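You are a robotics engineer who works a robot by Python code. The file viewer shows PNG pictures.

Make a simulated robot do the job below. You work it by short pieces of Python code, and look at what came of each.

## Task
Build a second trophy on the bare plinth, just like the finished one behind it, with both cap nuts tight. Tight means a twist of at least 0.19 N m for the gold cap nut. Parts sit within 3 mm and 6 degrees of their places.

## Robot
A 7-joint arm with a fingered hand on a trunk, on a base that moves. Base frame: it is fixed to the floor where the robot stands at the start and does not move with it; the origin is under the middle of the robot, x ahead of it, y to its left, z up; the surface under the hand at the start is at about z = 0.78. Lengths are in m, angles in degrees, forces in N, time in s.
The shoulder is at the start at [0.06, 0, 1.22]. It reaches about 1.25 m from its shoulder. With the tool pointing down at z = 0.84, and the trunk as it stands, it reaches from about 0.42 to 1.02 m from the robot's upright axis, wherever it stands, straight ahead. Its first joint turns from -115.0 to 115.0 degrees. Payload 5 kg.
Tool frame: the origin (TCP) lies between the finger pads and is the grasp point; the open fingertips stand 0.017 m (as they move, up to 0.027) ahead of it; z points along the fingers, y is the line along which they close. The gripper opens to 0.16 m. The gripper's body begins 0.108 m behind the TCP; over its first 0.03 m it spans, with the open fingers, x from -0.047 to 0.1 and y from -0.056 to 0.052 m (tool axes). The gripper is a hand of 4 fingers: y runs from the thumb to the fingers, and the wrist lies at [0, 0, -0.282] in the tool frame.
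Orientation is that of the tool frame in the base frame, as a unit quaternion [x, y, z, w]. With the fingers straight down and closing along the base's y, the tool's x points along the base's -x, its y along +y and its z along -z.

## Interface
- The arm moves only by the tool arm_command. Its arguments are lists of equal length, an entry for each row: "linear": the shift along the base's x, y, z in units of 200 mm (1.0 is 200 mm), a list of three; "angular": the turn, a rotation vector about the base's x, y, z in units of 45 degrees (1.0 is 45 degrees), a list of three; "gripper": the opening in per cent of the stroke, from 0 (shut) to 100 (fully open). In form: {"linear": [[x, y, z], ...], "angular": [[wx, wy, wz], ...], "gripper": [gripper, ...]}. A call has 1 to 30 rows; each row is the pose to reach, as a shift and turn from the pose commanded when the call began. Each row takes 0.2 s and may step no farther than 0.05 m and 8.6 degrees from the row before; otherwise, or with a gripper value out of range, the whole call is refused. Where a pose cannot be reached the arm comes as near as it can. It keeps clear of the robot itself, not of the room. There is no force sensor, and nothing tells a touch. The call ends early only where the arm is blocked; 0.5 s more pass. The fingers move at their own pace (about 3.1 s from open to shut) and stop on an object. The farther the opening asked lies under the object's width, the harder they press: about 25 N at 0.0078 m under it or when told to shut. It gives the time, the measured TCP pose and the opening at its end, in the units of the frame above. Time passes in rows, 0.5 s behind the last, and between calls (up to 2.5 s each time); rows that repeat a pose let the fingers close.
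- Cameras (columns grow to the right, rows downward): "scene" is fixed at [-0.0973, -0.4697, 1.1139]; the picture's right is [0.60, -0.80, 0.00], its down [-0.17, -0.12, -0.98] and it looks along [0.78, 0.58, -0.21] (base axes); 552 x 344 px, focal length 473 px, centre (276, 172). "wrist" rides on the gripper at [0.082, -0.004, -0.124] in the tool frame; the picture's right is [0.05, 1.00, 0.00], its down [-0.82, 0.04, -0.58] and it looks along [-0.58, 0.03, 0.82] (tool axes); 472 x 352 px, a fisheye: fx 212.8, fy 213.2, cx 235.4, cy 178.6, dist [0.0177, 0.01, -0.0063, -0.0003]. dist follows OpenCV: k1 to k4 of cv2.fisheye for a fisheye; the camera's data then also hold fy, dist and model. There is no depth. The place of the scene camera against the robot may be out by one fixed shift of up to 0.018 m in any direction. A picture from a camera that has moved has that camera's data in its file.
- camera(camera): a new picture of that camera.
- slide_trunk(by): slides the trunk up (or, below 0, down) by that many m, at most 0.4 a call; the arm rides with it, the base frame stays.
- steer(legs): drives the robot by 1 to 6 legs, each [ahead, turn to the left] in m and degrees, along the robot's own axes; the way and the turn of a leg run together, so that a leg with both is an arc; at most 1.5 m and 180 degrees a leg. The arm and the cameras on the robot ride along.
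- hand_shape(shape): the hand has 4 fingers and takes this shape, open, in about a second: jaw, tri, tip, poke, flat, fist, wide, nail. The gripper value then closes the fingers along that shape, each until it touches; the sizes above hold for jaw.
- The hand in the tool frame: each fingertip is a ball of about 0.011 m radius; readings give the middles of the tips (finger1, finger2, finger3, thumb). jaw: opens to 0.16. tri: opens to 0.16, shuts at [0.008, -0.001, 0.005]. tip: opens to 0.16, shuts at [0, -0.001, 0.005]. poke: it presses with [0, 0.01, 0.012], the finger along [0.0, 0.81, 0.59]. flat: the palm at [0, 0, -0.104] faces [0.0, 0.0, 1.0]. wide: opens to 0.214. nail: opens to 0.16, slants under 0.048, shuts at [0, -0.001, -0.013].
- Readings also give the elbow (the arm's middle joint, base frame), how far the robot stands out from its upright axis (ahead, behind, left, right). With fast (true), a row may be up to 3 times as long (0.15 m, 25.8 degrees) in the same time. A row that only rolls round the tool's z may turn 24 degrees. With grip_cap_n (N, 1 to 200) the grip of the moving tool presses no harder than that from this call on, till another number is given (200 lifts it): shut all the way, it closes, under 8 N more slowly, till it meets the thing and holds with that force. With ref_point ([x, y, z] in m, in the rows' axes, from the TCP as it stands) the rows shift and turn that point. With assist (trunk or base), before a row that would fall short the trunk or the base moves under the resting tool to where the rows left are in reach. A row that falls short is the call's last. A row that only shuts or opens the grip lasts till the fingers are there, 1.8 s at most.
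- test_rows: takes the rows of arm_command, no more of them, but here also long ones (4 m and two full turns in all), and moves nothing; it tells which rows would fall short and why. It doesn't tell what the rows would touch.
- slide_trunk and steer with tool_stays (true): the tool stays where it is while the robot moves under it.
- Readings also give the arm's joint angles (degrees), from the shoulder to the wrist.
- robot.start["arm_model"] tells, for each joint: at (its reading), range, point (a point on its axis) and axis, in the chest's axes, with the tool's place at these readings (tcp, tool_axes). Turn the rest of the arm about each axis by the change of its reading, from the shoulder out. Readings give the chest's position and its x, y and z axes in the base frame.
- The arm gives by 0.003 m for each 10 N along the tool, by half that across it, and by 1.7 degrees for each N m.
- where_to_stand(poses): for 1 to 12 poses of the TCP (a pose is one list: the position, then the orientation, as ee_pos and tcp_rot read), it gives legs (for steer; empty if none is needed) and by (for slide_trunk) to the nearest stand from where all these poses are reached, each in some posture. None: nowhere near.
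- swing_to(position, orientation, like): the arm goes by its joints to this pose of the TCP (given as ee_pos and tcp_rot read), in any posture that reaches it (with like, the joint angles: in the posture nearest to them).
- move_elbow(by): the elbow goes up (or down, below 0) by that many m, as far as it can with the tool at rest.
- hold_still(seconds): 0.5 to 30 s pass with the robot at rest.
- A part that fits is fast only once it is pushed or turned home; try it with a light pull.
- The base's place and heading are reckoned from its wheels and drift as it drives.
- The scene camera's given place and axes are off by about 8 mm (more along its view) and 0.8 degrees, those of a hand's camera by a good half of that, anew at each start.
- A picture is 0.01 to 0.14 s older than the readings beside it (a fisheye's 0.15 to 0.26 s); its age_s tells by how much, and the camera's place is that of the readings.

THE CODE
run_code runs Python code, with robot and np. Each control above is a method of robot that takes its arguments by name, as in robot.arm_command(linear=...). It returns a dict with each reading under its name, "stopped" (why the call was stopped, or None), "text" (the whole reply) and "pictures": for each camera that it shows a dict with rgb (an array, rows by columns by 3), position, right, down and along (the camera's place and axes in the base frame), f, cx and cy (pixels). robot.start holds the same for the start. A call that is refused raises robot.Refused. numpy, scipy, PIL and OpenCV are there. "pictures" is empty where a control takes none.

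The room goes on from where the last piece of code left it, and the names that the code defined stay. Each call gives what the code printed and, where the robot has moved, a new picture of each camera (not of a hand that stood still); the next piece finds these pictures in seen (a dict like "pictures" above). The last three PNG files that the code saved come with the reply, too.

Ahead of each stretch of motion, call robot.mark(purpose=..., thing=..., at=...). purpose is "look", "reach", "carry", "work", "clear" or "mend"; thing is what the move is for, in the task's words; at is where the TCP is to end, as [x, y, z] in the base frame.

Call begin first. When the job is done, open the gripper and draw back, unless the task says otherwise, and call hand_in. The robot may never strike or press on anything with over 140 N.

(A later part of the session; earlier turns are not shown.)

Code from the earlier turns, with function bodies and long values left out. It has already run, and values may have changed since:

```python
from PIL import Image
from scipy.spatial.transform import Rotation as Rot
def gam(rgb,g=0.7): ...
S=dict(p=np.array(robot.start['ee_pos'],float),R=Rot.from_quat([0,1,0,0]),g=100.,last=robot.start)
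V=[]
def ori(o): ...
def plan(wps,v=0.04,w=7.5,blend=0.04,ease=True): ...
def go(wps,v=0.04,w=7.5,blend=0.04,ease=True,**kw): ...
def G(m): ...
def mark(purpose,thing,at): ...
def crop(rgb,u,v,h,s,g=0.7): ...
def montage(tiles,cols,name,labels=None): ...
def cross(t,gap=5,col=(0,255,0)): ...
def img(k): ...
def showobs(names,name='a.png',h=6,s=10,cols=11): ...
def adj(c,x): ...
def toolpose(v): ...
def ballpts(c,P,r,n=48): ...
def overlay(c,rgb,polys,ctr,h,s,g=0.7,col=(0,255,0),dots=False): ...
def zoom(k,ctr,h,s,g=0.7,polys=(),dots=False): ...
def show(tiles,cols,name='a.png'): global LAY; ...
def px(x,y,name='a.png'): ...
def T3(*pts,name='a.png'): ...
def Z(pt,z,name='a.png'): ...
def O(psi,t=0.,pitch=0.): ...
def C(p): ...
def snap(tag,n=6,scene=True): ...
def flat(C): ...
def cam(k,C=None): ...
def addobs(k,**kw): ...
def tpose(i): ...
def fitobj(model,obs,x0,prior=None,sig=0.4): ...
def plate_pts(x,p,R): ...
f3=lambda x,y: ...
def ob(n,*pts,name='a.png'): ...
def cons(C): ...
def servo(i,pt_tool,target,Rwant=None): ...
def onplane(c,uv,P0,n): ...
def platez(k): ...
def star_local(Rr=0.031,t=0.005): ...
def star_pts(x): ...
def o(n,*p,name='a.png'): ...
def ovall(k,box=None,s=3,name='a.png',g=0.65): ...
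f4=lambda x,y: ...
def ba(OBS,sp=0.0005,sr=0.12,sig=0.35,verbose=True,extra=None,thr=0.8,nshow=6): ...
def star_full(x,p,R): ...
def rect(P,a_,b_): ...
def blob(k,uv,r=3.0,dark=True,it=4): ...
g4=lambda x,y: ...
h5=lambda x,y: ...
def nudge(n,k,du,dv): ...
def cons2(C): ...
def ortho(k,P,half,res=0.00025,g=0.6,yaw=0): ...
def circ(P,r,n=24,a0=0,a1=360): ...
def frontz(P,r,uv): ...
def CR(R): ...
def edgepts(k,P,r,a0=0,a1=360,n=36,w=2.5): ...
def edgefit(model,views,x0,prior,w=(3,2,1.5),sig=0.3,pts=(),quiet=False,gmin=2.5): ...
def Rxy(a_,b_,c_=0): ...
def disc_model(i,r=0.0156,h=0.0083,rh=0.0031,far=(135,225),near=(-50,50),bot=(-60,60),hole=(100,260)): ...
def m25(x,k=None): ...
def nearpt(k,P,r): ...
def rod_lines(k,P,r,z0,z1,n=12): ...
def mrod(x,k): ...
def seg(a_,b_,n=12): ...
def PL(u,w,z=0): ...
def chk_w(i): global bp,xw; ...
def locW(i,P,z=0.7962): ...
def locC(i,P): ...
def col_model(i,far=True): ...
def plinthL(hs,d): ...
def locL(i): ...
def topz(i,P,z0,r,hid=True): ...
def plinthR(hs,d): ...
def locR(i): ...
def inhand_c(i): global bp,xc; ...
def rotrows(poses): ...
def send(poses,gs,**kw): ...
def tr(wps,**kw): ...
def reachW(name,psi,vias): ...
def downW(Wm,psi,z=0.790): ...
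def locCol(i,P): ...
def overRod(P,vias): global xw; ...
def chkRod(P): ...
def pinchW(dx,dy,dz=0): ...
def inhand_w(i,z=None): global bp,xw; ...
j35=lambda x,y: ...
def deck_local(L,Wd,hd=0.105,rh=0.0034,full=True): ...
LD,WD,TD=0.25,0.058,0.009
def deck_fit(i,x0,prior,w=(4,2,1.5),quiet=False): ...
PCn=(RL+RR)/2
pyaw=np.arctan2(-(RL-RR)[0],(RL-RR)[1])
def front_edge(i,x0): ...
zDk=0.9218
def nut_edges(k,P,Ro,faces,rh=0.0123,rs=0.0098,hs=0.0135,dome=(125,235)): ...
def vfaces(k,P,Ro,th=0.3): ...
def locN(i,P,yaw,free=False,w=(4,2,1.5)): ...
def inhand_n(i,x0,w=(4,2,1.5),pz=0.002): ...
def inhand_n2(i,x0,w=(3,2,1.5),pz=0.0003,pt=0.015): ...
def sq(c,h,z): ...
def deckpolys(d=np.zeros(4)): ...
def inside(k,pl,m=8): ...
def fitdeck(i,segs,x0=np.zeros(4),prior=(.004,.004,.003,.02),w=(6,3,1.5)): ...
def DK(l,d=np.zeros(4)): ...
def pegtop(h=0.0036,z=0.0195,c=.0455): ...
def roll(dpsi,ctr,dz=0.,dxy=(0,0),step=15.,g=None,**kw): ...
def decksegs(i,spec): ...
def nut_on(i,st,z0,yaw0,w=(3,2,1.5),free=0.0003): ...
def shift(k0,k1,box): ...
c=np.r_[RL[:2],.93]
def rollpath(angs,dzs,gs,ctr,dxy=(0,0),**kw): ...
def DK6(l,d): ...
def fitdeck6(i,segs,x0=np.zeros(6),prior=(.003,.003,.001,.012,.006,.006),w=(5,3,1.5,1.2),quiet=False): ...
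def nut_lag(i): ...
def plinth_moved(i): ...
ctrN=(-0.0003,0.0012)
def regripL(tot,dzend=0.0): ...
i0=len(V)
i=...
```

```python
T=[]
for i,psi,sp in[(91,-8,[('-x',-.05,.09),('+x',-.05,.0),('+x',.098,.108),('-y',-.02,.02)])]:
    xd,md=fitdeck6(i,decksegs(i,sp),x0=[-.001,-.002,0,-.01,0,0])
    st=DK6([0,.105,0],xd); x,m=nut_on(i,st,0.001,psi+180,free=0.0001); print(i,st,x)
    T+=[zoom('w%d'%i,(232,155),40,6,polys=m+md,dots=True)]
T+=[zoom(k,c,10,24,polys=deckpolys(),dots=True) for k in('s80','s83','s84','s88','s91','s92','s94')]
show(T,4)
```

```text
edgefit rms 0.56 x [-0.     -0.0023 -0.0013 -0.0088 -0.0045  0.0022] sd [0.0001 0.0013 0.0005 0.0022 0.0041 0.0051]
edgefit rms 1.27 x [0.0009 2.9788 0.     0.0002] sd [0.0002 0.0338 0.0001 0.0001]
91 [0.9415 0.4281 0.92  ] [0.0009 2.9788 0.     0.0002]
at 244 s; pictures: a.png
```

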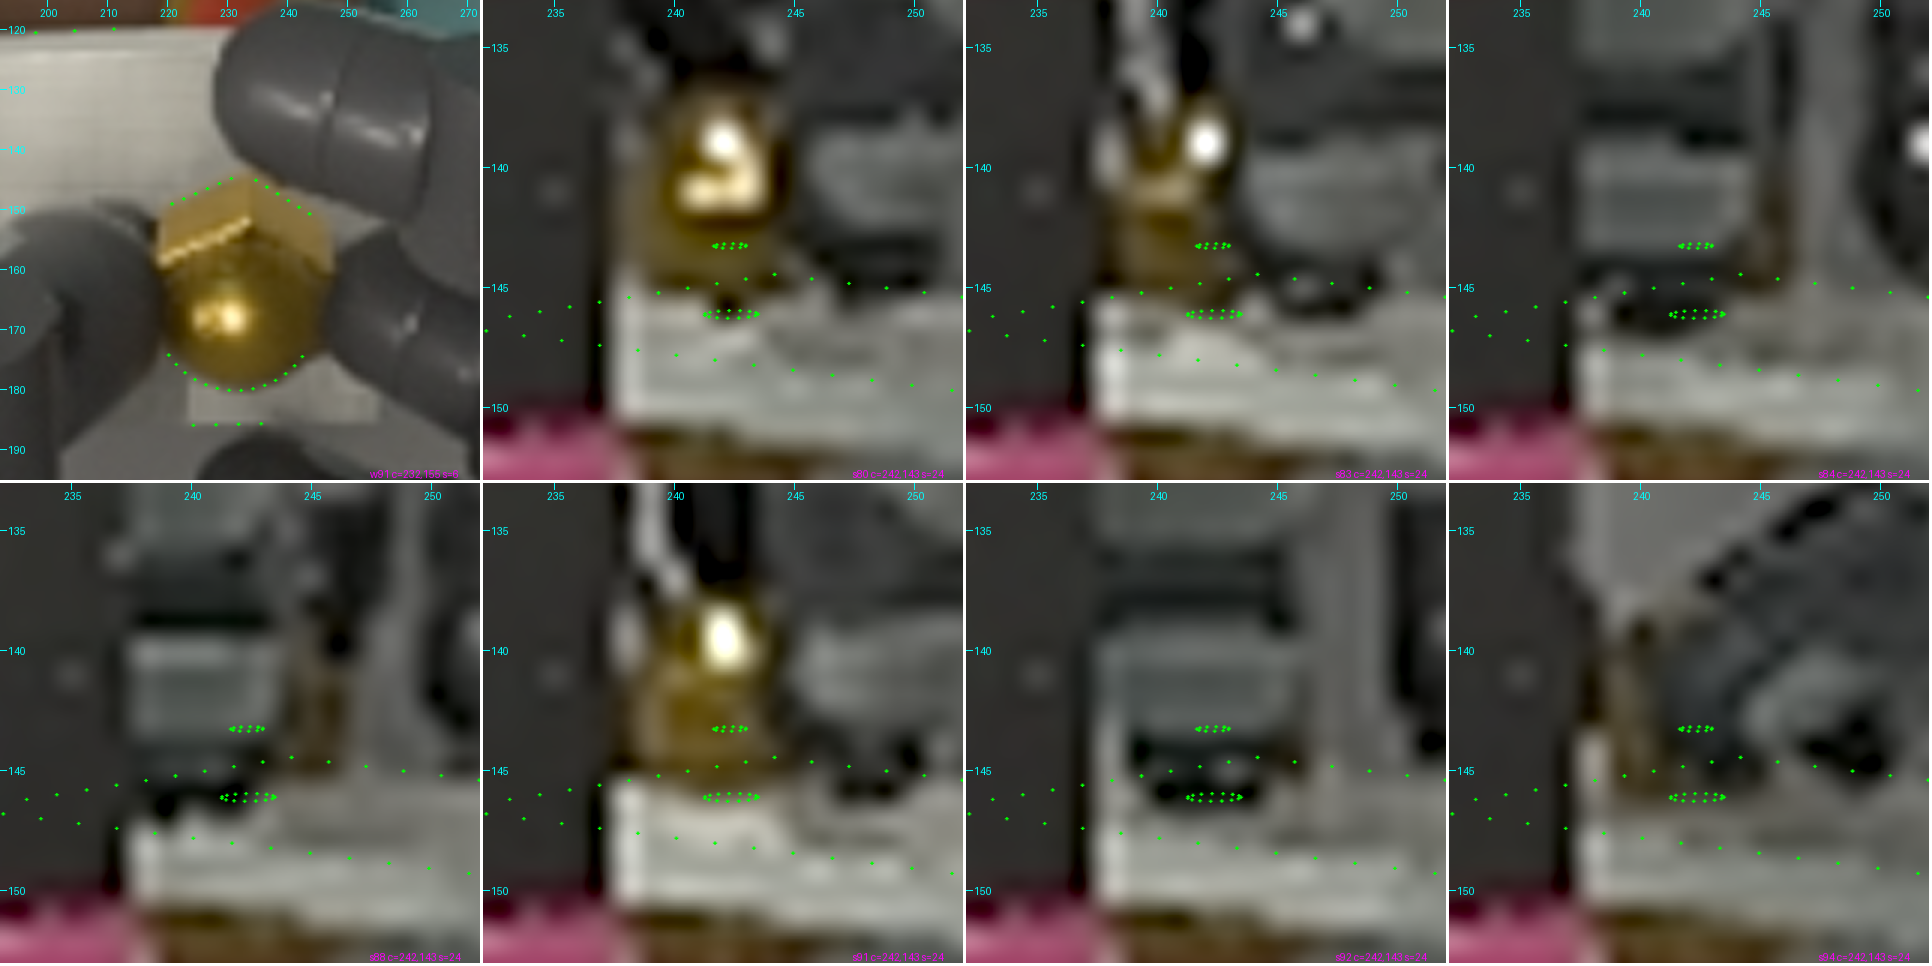

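```python
def strokeL(tot,steps,dzend=0.,cap=22):
    regripL(tot,dzend=dzend)
    send([(S['p'],S['R'])]*2,[G(.015),G(.006)],grip_cap_n=cap)
    print(S['last']['opening'],np.array(S['last']['fingertips']).ravel()*1000)
    i0=len(V)
    for st_ in steps:
        roll(st_,ctrN,dz=0,step=15)
        snap('turn',n=3); i=len(V)-1; lag=nut_lag(i); pm=plinth_moved(i); print('lag',np.round(lag,1),'plinth',pm)
        if abs(lag[0]+1)>11 or abs(pm[0])>0.4: break
    show([zoom('w%d'%j,(232,160),30,10) for j in range(i0,i+1)],3)
strokeL(238,(-80,-80,-80))
```

```text
0.0258 [ 30.3  19.9   5.   -0.2  23.9   6.3 -29.6  21.2   5.   -0.1 -23.6   2.8]
V95 turn: tp=[0.9453 0.4289 0.9515] cam-cmd=[8.1 1.  7.5] read-cmd=[7.9 0.7 6.7] dR=[ 0.13 -0.68  0.69] op=0.0222 J=[-13.0, 79.9, 40.5, 50.5, -46.3, 61.9, -58.1]
   tips=[[30.1, 30.0, 7.3], [-0.7, 13.7, 3.3], [-30.5, 12.5, 3.4], [-0.5, -18.3, 1.4]]
Traceback (most recent call last):
  File "code137", line 12, in <module>
    strokeL(238,(-80,-80,-80))
    ~~~~~~~^^^^^^^^^^^^^^^^^^^
  File "code137", line 9, in strokeL
    snap('turn',n=3); i=len(V)-1; lag=nut_lag(i); pm=plinth_moved(i); print('lag',np.round(lag,1),'plinth',pm)
                                      ~~~~~~~^^^
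  File "code130", line 7, in nut_lag
    ys,xs=np.nonzero(m); u0=xs[ys>ys.max()-5*f].mean(); us=np.arange(int(u0-10*f),int(u0+10*f)); vs=np.array([m[:,u].argmax() for u in us])/f; us=(us-u0)/f
                                                                                                              ~^^^^^
IndexError: index 368 is out of bounds for axis 1 with size 368
at 251 s; pictures: scene, wrist
```

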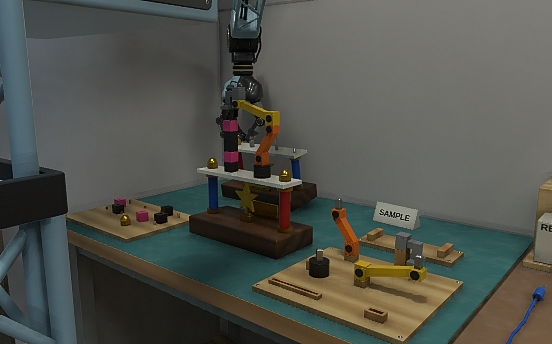

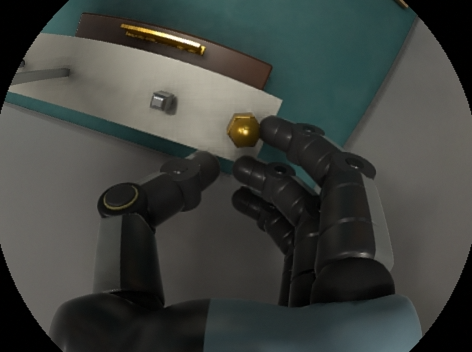

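```python
print(S['last']['text']); print(S['p'])
c2=DK([0,0,-.04])
show([zoom('s94',c2,70,6),zoom('s95',c2,70,6,polys=deckpolys(),dots=True)],2)
Image.fromarray(gam(np.array(img('w95')),0.7).astype(np.uint8)).resize((1888,1408),Image.LANCZOS).save('b.png')
```

```text
time: 250.8
ee_pos: [0.9451, 0.4287, 0.9507]
tcp_rot: [-0.136, 0.991, 0.001, 0.003]
opening: 0.0222
shape: jaw
fingertips: [[0.0301, 0.03, 0.0073], [-0.0007, 0.0137, 0.0033], [-0.0305, 0.0125, 0.0034], [-0.0005, -0.0183, 0.0014]]
joint angles: [-13.0, 79.9, 40.5, 50.5, -46.3, 61.9, -58.1]
elbow: [0.6352, 0.1415, 1.4241]
joints allow a turn about the tool's z of: [250.0, -120.0]
trunk travel left (down, up): [-0.719, 0.271]
robot x, y, heading: [0.0971, -0.0003, 0.1]
stands out: [0.911, 0.31, 0.507, 0.35]
chest position: [0.0989, -0.0015, 1.3666]
chest axes: [[1.0, 0.0, 0.0], [0.0, 1.0, 0.0002], [0.0, -0.0002, 1.0]]
[0.9372 0.428  0.944 ]
at 251 s; pictures: a.png, b.png
```

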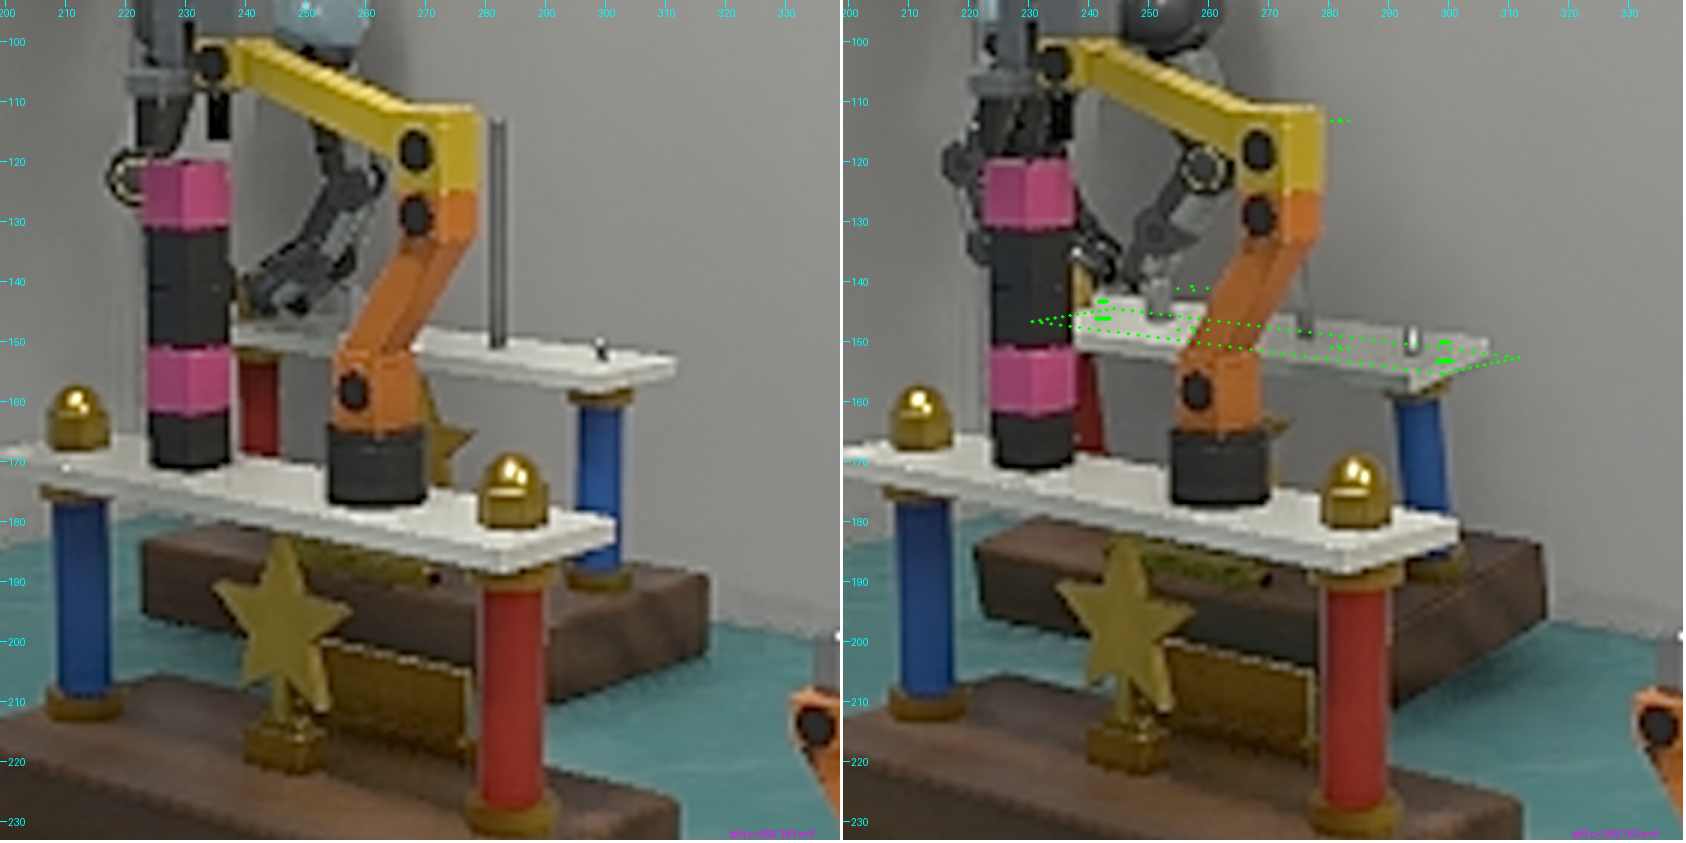

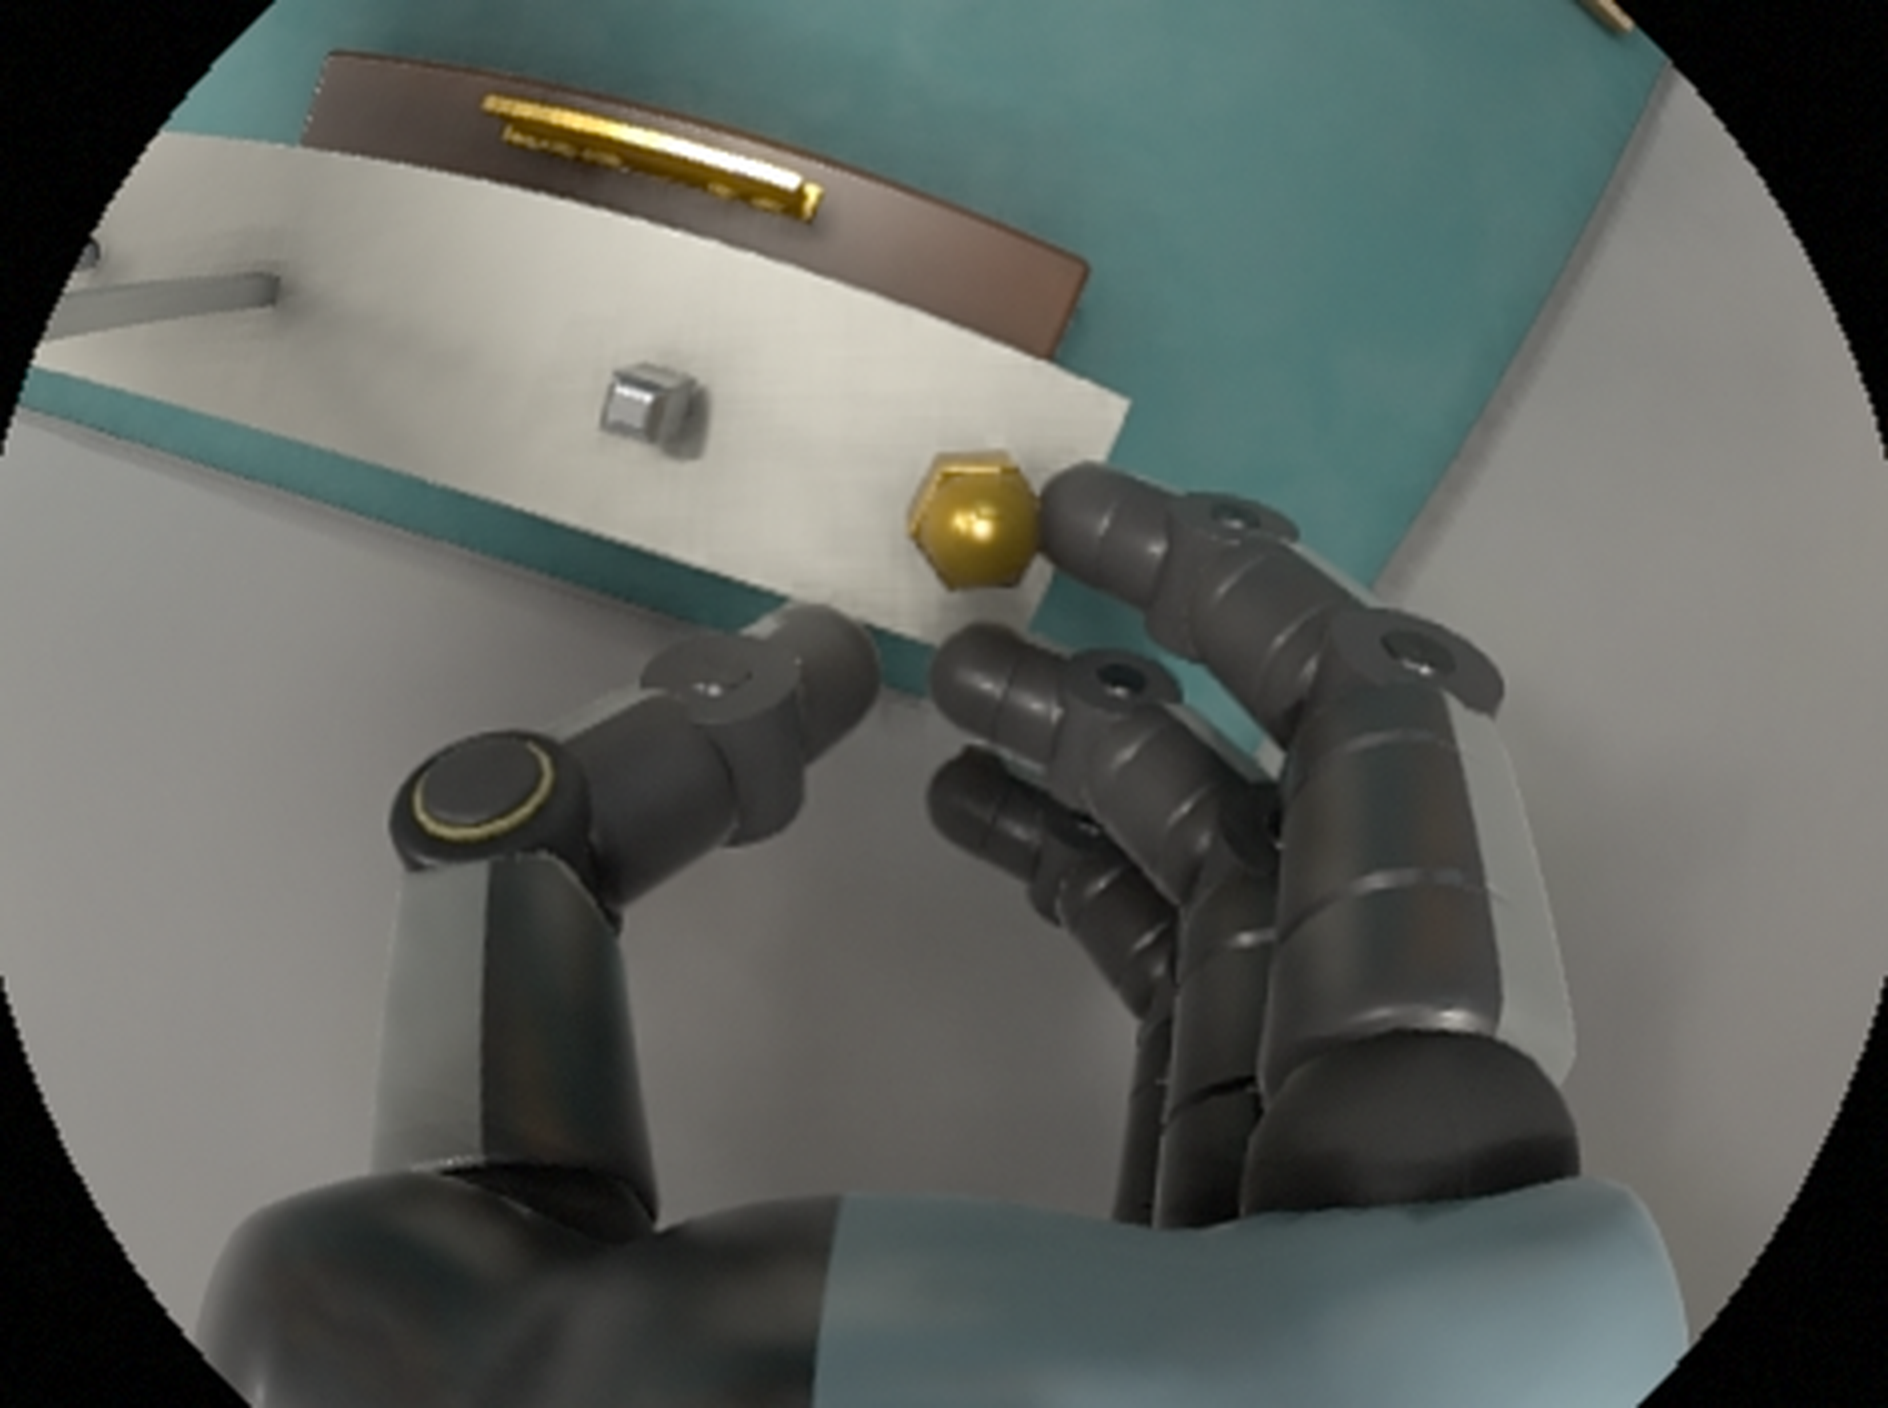

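```python
Ry0=Rot.from_euler('z',pyaw); C0=np.r_[PCn[:2],zDk]; piv=np.array([-0.0642,0,0.778-zDk])
def TP(l,x):
    """x: dx,dy,dyaw,tilt (about front bottom edge)"""
    l=np.atleast_2d(l); q=Rot.from_euler('y',-x[3]).apply(l-piv)+piv
    return C0+np.r_[x[:2],0]+Rot.from_euler('z',pyaw+x[2]).apply(q)
zP=0.8183-zDk
def mdl(x,k):
    if k[0]=='w': L=[seg([-WD/2,-.08,0],[-WD/2,.12,0],25),seg([WD/2,-.07,0],[WD/2,.075,0],20),seg([-.025,.125,0],[-.015,.125,0],3),seg([-.0642,-.12,zP],[-.0642,.12,zP],20),seg([-.06,.1281,zP],[-.035,.1281,zP],4),seg([-.06,-.1281,zP],[-.035,-.1281,zP],4)]
    else: L=[seg([.0544,-.1281,zP-.003],[.0544,-.1281,zP-.036],5),seg([.045,-.1281,zP-.04],[-.055,-.1281,zP-.04],8),seg([-.0642,.1281,zP-.003],[-.0642,.1281,zP-.036],5),seg([WD/2,-.12,0],[WD/2,-.06,0],6),seg([.0544,-.12,zP],[.0544,-.08,zP],4)]
    return [TP(l,x) for l in L]
x0=np.array([0,0,0,np.radians(9)])
xt=edgefit(mdl,['w95','s95'],x0,np.array([.005,.005,.03,.1]),w=(8,5,3,1.5)); print(np.degrees(xt[2:]))
show([zoom('s95',c2,70,6,polys=mdl(xt,'s'),dots=True),zoom('w95',(145,145),140,3,polys=mdl(xt,'w')+[TP(circ([0,.105,0],.0123,12,0,360),xt)],dots=True)],2)
p,R=tpose(95); Rt=Rot.from_euler('z',pyaw+xt[2])*Rot.from_euler('y',-xt[3]); o_=TP([0,0,0],xt)[0]
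for n,t in zip(['f1','f2','f3','th'],V[95]['tips']):
    q=p+R.apply(t); l=Rt.inv().apply(q-o_); d=l-np.clip(l,[-WD/2,-.125,-.009],[WD/2,.125,0]); print(n,q,'deck frame',(l*1000).round(1),'dist',round(np.linalg.norm(d)*1000,1),'to nut',(l-[0,.105,0])[:2].round(4))
```

```text
edgefit rms 1.07 x [-0.0017  0.0005 -0.0089  0.1667] sd [0.0002 0.0001 0.0007 0.0014]
[-0.51    9.5492]
f1 [0.9082 0.4497 0.9441] deck frame [ -5.5 122.   14.8] dist 14.8 to nut [-0.0055  0.017 ]
f2 [0.9423 0.4423 0.9482] deck frame [ 29.1 116.5  13.1] dist 13.1 to nut [0.0291 0.0115]
f3 [0.9713 0.4492 0.9483] deck frame [ 57.3 125.    8.5] dist 29.6 to nut [0.0573 0.02  ]
th [0.9508 0.4114 0.9501] deck frame [39.4 86.2 13.3] dist 16.9 to nut [ 0.0394 -0.0188]
at 251 s; pictures: a.png
```

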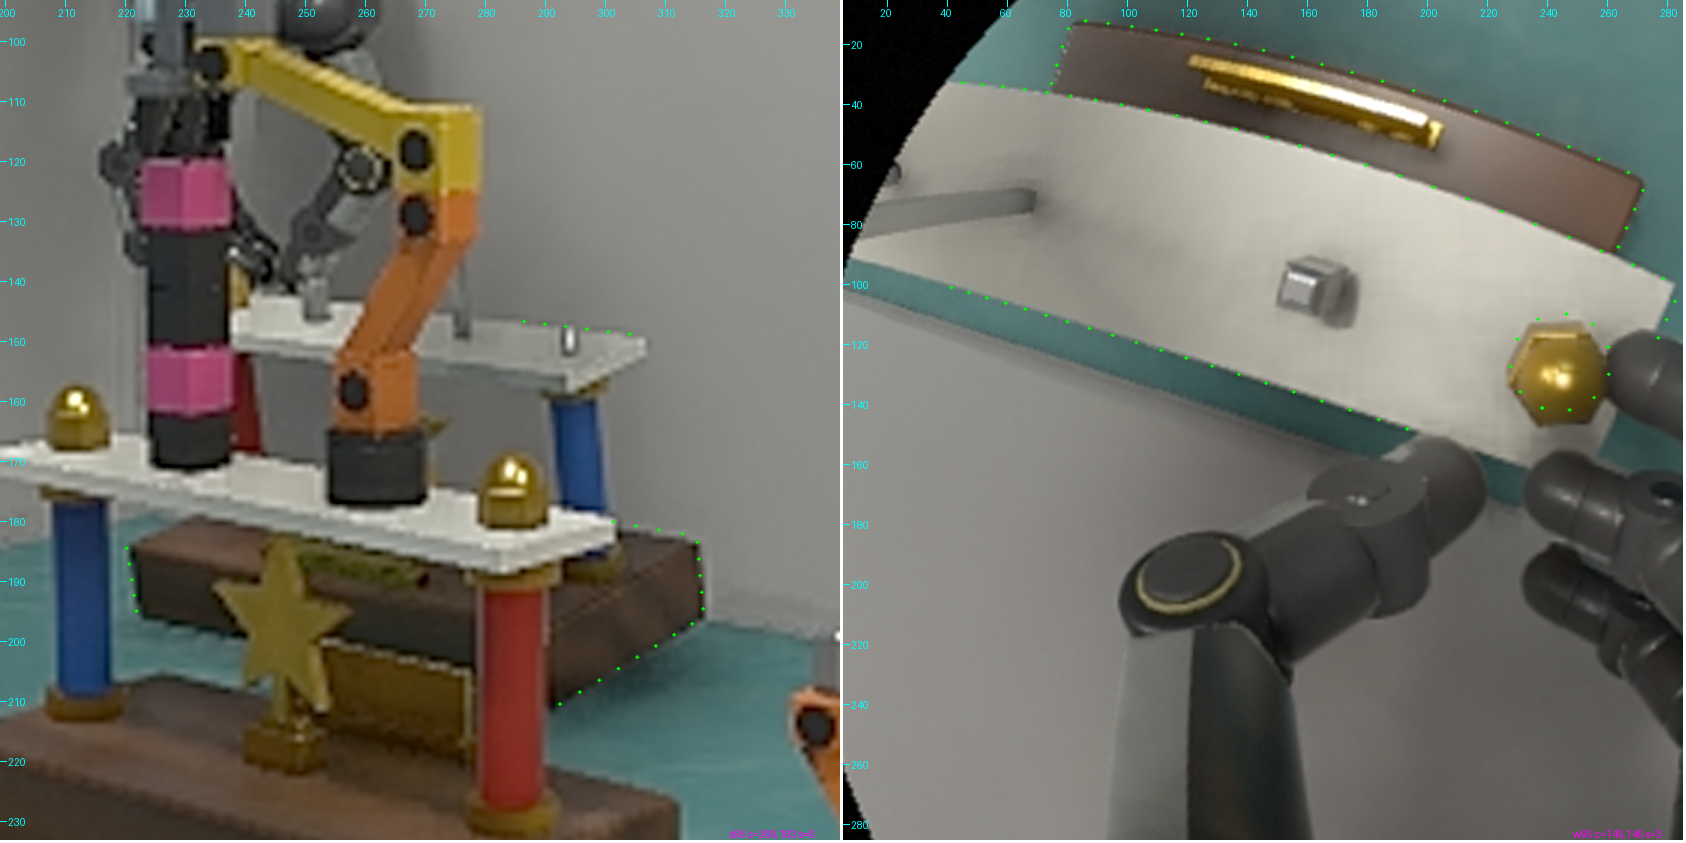

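```python
mark('mend','trophy on the plinth',[0.968,0.428,0.944])
P0=S['p'].copy(); PV=TP(piv,xt)[0]; ct=np.array([0.915,0.445,0.931])
def arcp(t):
    q=PV+Rot.from_rotvec(Ry0.apply([0,1,0])*xt[3]*t).apply(ct-PV)
    return P0+(q-ct)+t*np.array([0.002,0,0.003])
print(arcp(1)-P0)
ts=np.array([.04,.12,.22,.33,.44,.54,.6])
send([(arcp(t),S['R']) for t in ts],[S['g']]*len(ts))
snap('let down 60%'); i=len(V)-1
xt2=edgefit(mdl,['w%d'%i,'s%d'%i],xt*[1,1,1,.42],np.array([.003,.003,.02,.1]),w=(8,5,3,1.5)); print(np.degrees(xt2[2:]))
show([zoom('s%d'%i,c2,70,6,polys=mdl(xt2,'s'),dots=True),zoom('w%d'%i,(145,145),140,3,polys=mdl(xt2,'w'),dots=True)],2)
```

```text
[ 0.0268 -0.0012 -0.0057]
V96 let down 60%: tp=[0.9613 0.4307 0.9455] cam-cmd=[7.8 3.4 4.4] read-cmd=[6.4 2.4 5.4] dR=[ 0.52 -0.12  0.25] op=0.0156 J=[-13.9, 82.3, 40.9, 44.8, -45.3, 64.1, -60.8]
   tips=[[30.3, 27.7, 7.2], [-0.3, 11.0, 3.4], [-30.2, 11.5, 2.7], [0.0, -13.1, 1.5]]
edgefit rms 0.84 x [0.0001 0.0011 0.0037 0.0828] sd [0.0001 0.0002 0.0006 0.0011]
[0.2108 4.746 ]
at 253 s; pictures: scene, wrist, a.png
```

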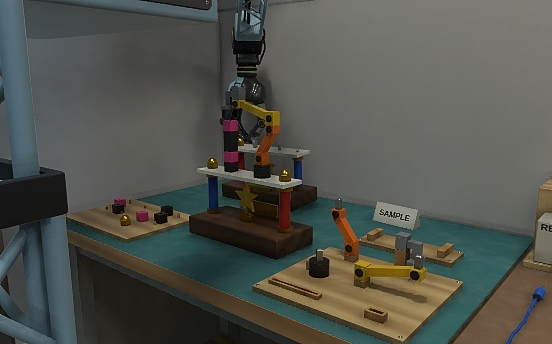

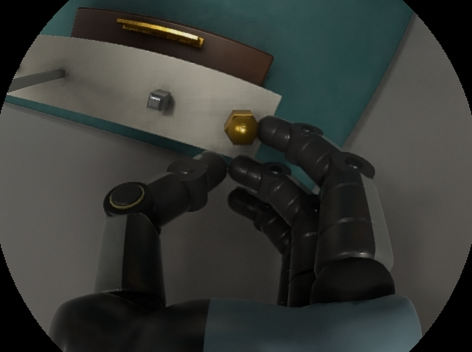

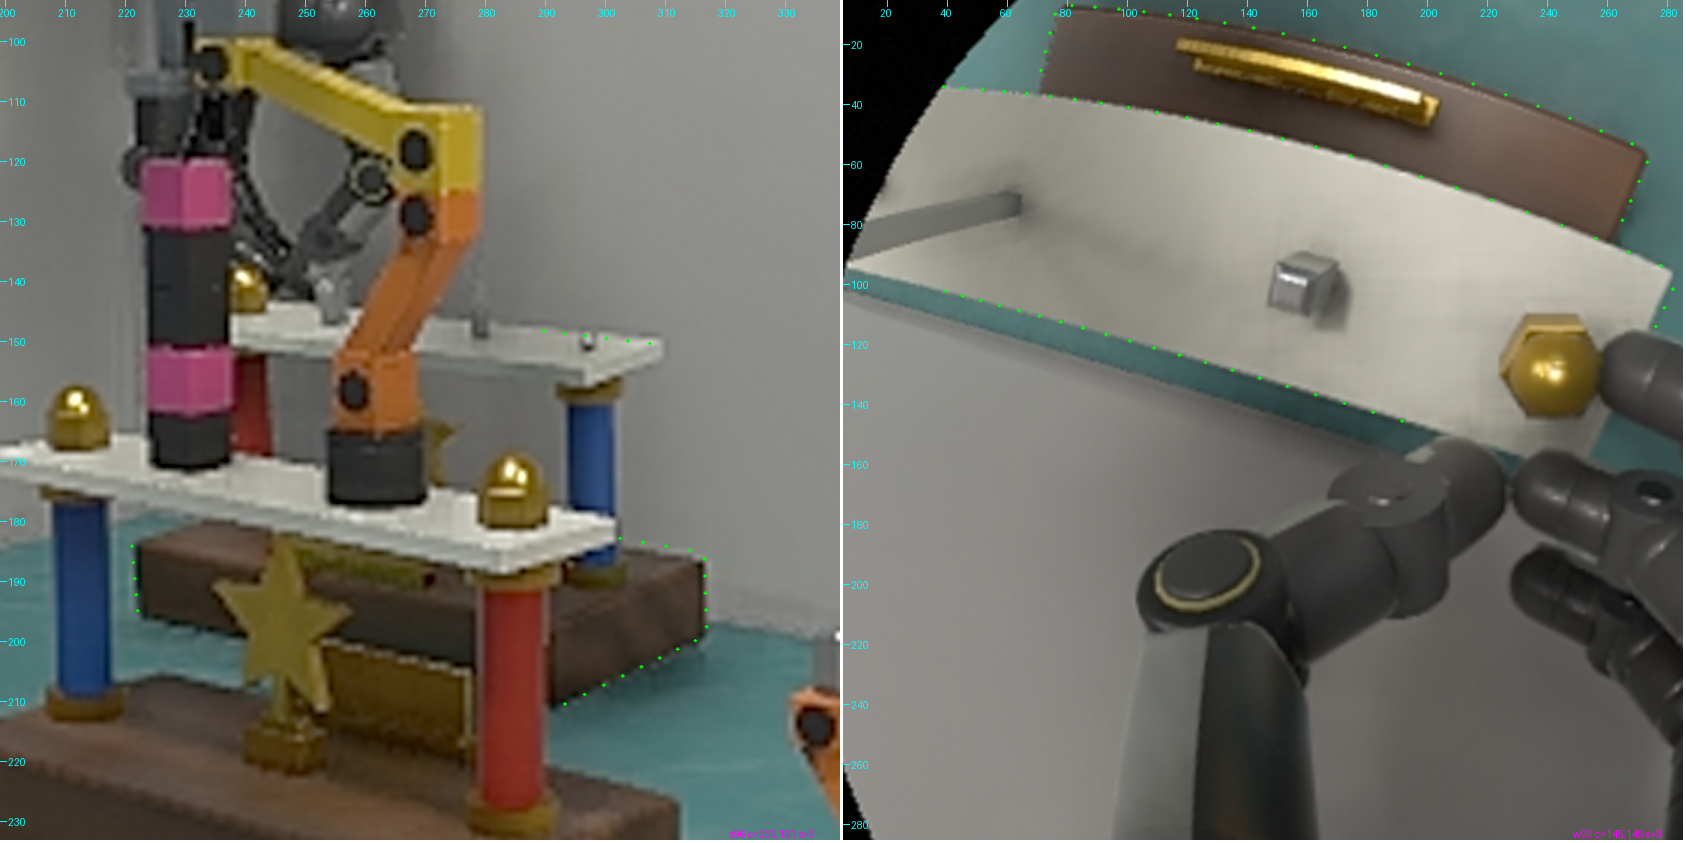

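```python
ts=np.array([.65,.74,.84,.94,1.03,1.11,1.17,1.2])
send([(arcp(t)+[0,0,0.001*(t-.6)/.6],S['R']) for t in ts],[S['g']]*len(ts))
snap('let down'); i=len(V)-1
xt3=edgefit(mdl,['w%d'%i,'s%d'%i],xt*[0,0,0,0.03],np.array([.003,.003,.02,.1]),w=(6,4,3,1.5)); print(np.degrees(xt3[2:]))
if abs(np.degrees(xt3[3]))<1.0:
    Pl=S['p'].copy()
    send([(Pl+[0,0,.003],S['R']),(Pl+[0,0,.008],S['R']),(Pl+[0,0,.018],S['R']),(Pl+[0,0,.03],S['R']),(Pl+[-.005,0,.038],S['R'])],[G(.03),G(.036),G(.038),G(.038),G(.038)])
    snap('lifted'); i=len(V)-1
    print(plinth_moved(i),shift('s77','s%d'%i,(288,143,318,166)))
show([zoom('s94',c2,70,6),zoom('s%d'%i,c2,70,6,polys=mdl(xt*0,'s'),dots=True)],2)
Image.fromarray(gam(np.array(img('w%d'%i)),0.7).astype(np.uint8)).resize((1888,1408),Image.LANCZOS).save('b.png')
```

```text
V97 let down: tp=[0.9692 0.4328 0.9441] cam-cmd=[-0.   6.2  6.4] read-cmd=[-0.9  6.9  6.9] dR=[ 0.36  0.89 -0.02] op=0.0068 J=[-15.6, 84.8, 41.3, 38.5, -44.2, 67.3, -63.3]
   tips=[[30.3, 20.4, 8.6], [-0.3, 12.9, 5.5], [-30.1, 13.3, 6.1], [0.2, -15.9, 4.6]]
edgefit rms 1.02 x [-0.0003 -0.0021  0.0077  0.0219] sd [0.0001 0.0001 0.0008 0.0011]
[0.4435 1.256 ]
at 255 s; pictures: scene, wrist, a.png, b.png
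```

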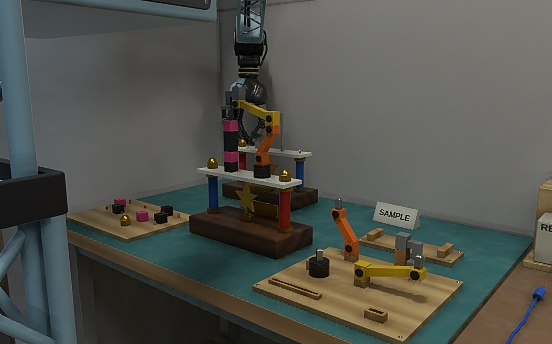

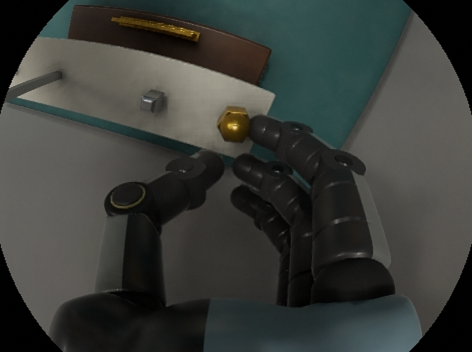

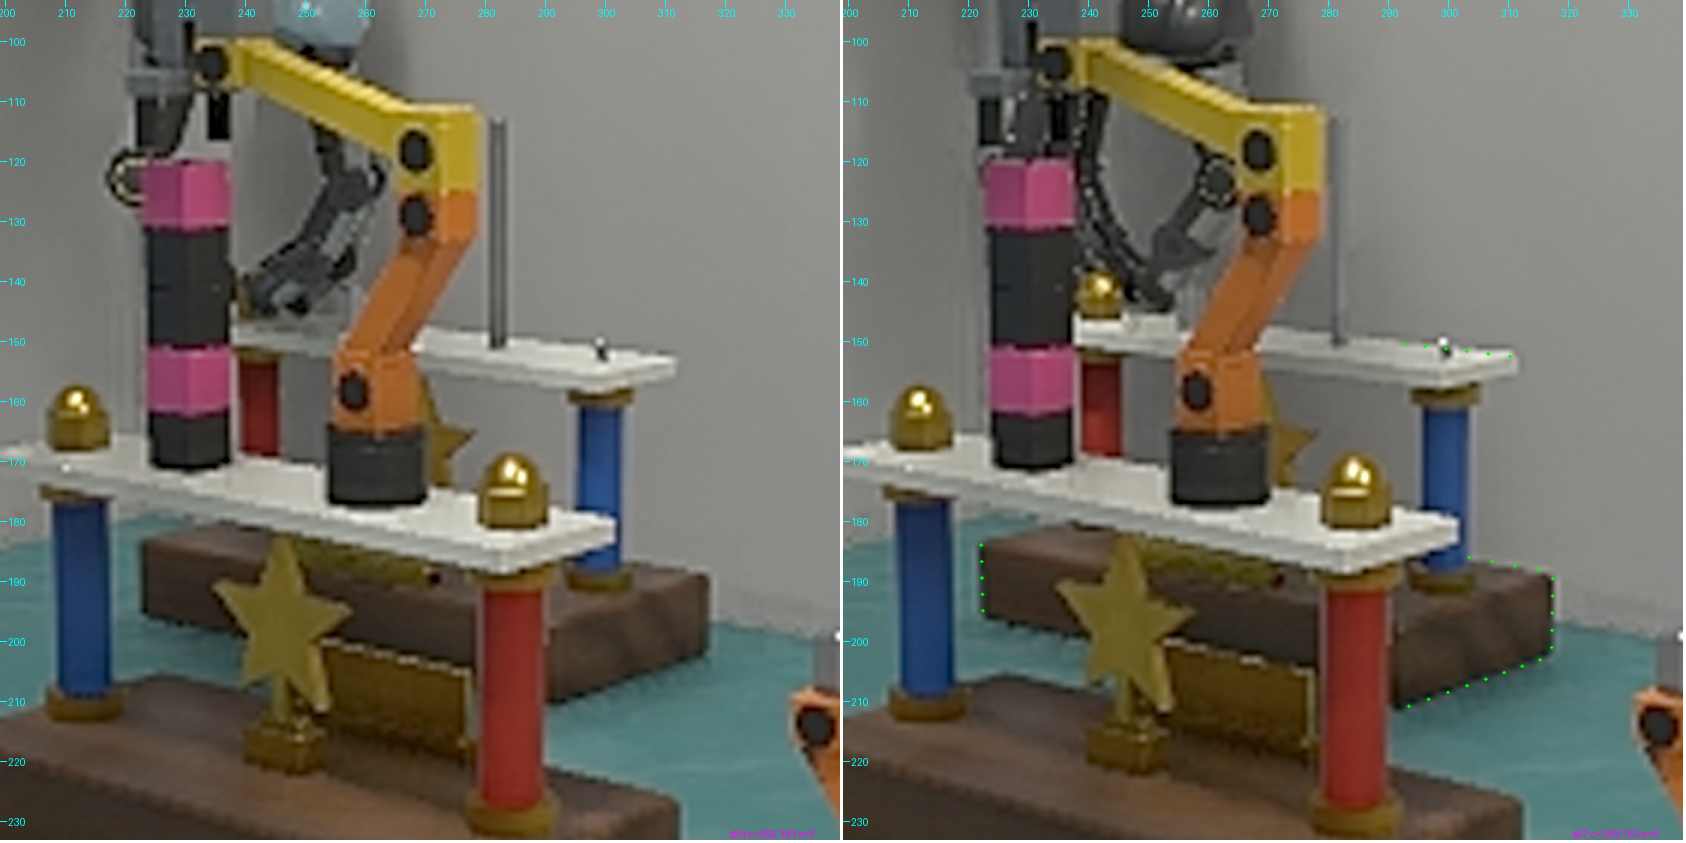

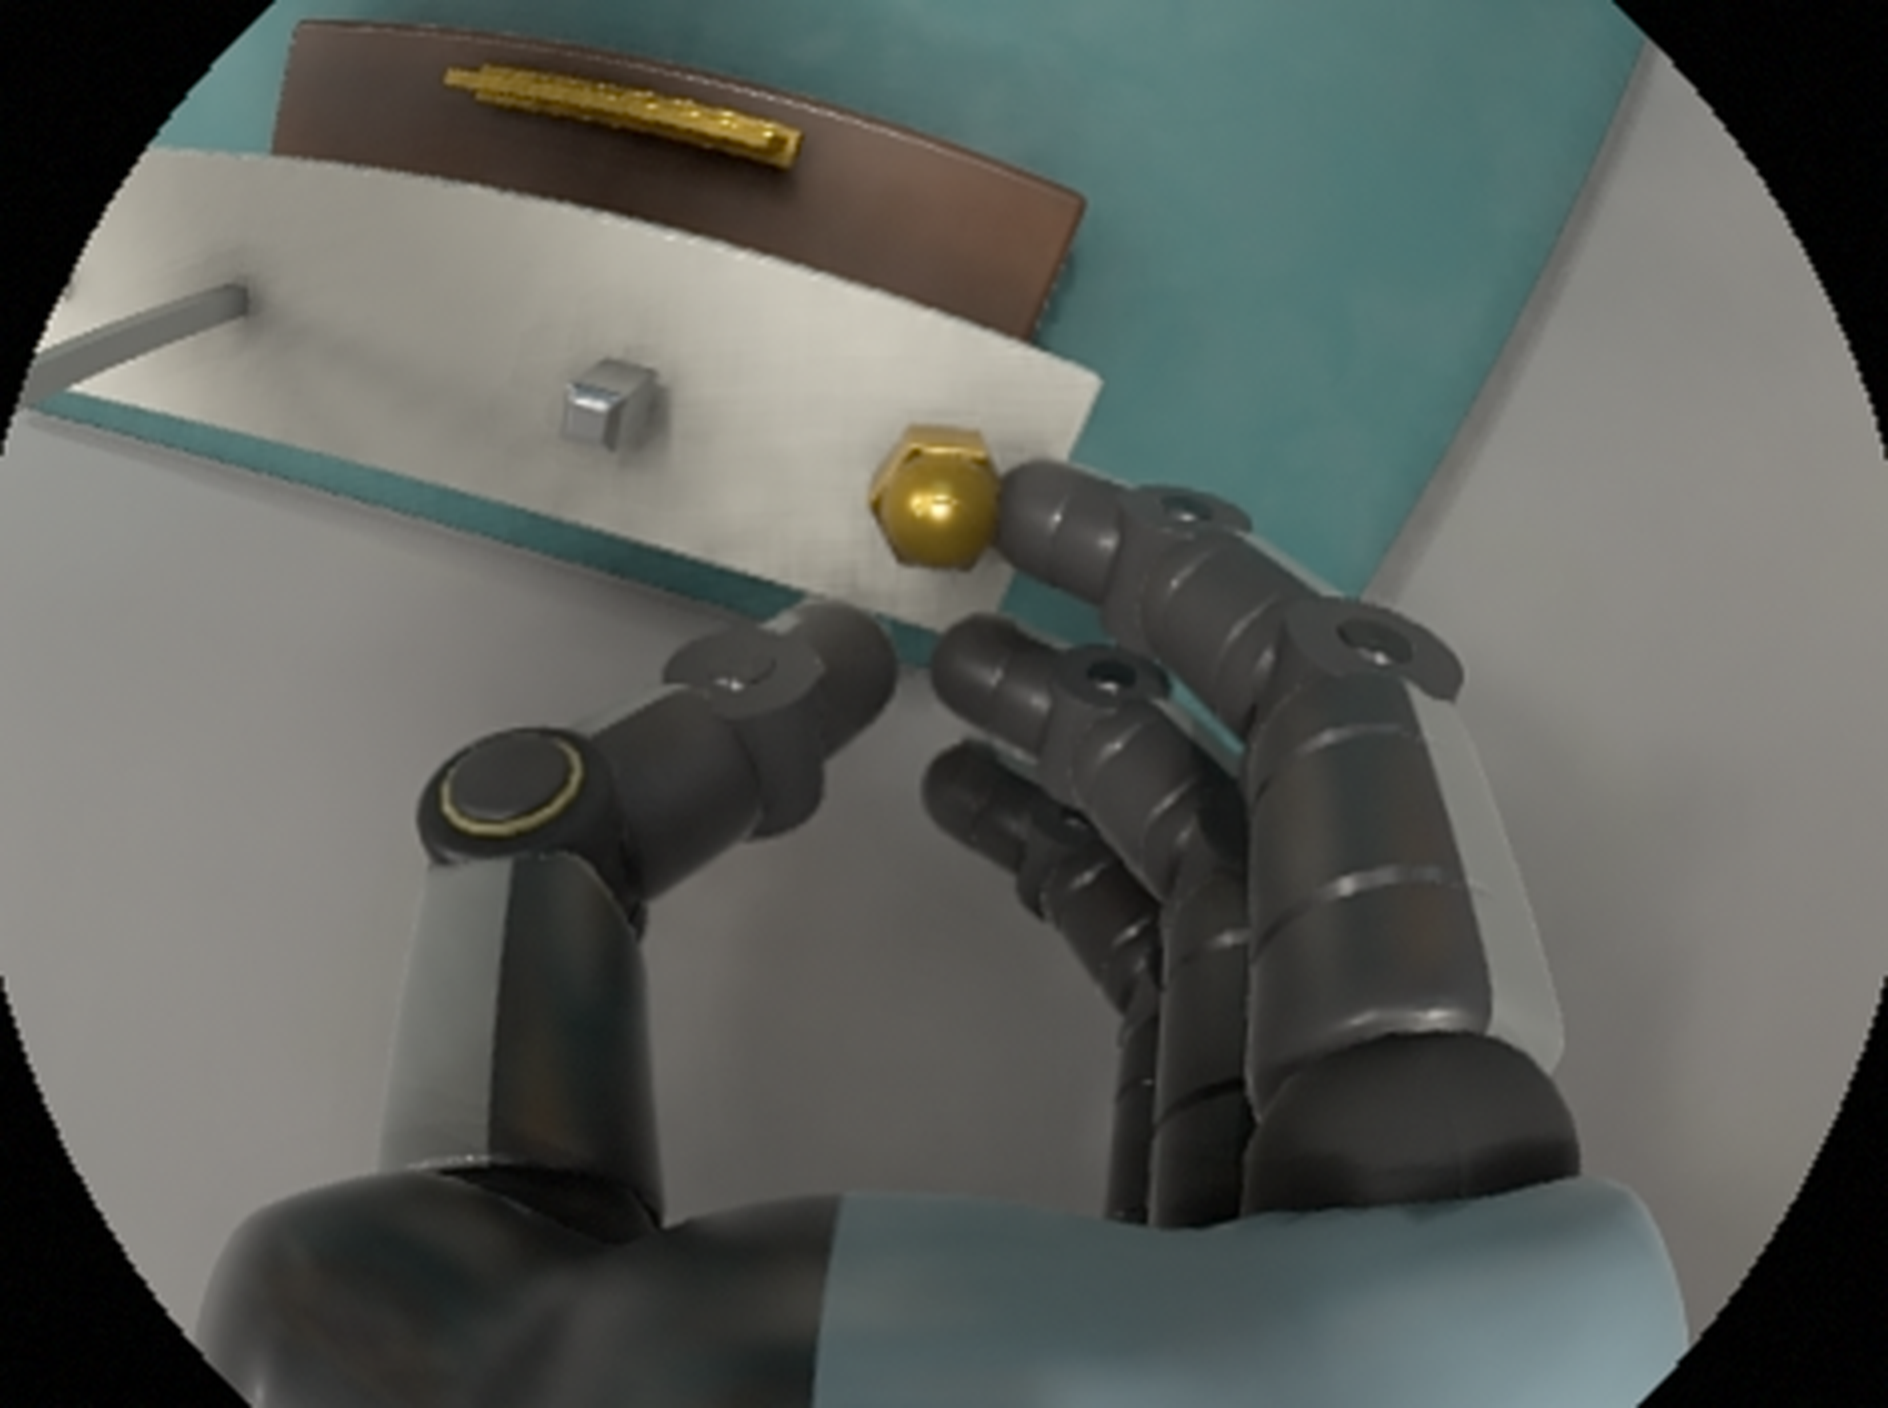

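```python
mark('mend','gold cap nut',[0.941,0.430,0.975])
Pl=S['p'].copy(); R_=S['R']
send([(Pl+[-.001,.001,.003],R_),(Pl+[-.001,.003,.009],R_),(Pl+[-.001,.004,.02],R_),(Pl+[-.008,.004,.032],R_),(Pl+[-.022,.003,.036],R_),(Pl+[-.031,.002,.036],R_)],[G(.02),G(.03),G(.036),G(.038),G(.038),G(.038)])
snap('lifted'); i=len(V)-1
print(plinth_moved(i),shift('s77','s%d'%i,(288,143,318,166)),shift('s77','s%d'%i,(220,180,240,200)))
show([zoom('s94',c2,70,6),zoom('s%d'%i,c2,70,6)],2)
Image.fromarray(gam(np.array(img('w%d'%i)),0.7).astype(np.uint8)).resize((1888,1408),Image.LANCZOS).save('b.png')
```

```text
V98 lifted: tp=[0.9404 0.4291 0.9745] cam-cmd=[2.2 0.5 0.8] read-cmd=[ 1.7  1.  -0.9] dR=[-0.2  -0.28  0.31] op=0.0372 J=[-12.3, 77.6, 41.2, 52.8, -46.3, 63.0, -56.7]
   tips=[[29.5, 29.3, 5.7], [-0.1, 28.6, 6.3], [-30.1, 29.4, 5.8], [0.5, -31.7, 3.8]]
[0.15 0.18] (array([0.21, 0.13]), 0.8597) (array([-0.26, -0.  ]), 0.9314)
at 256 s; pictures: scene, wrist, a.png, b.png
```

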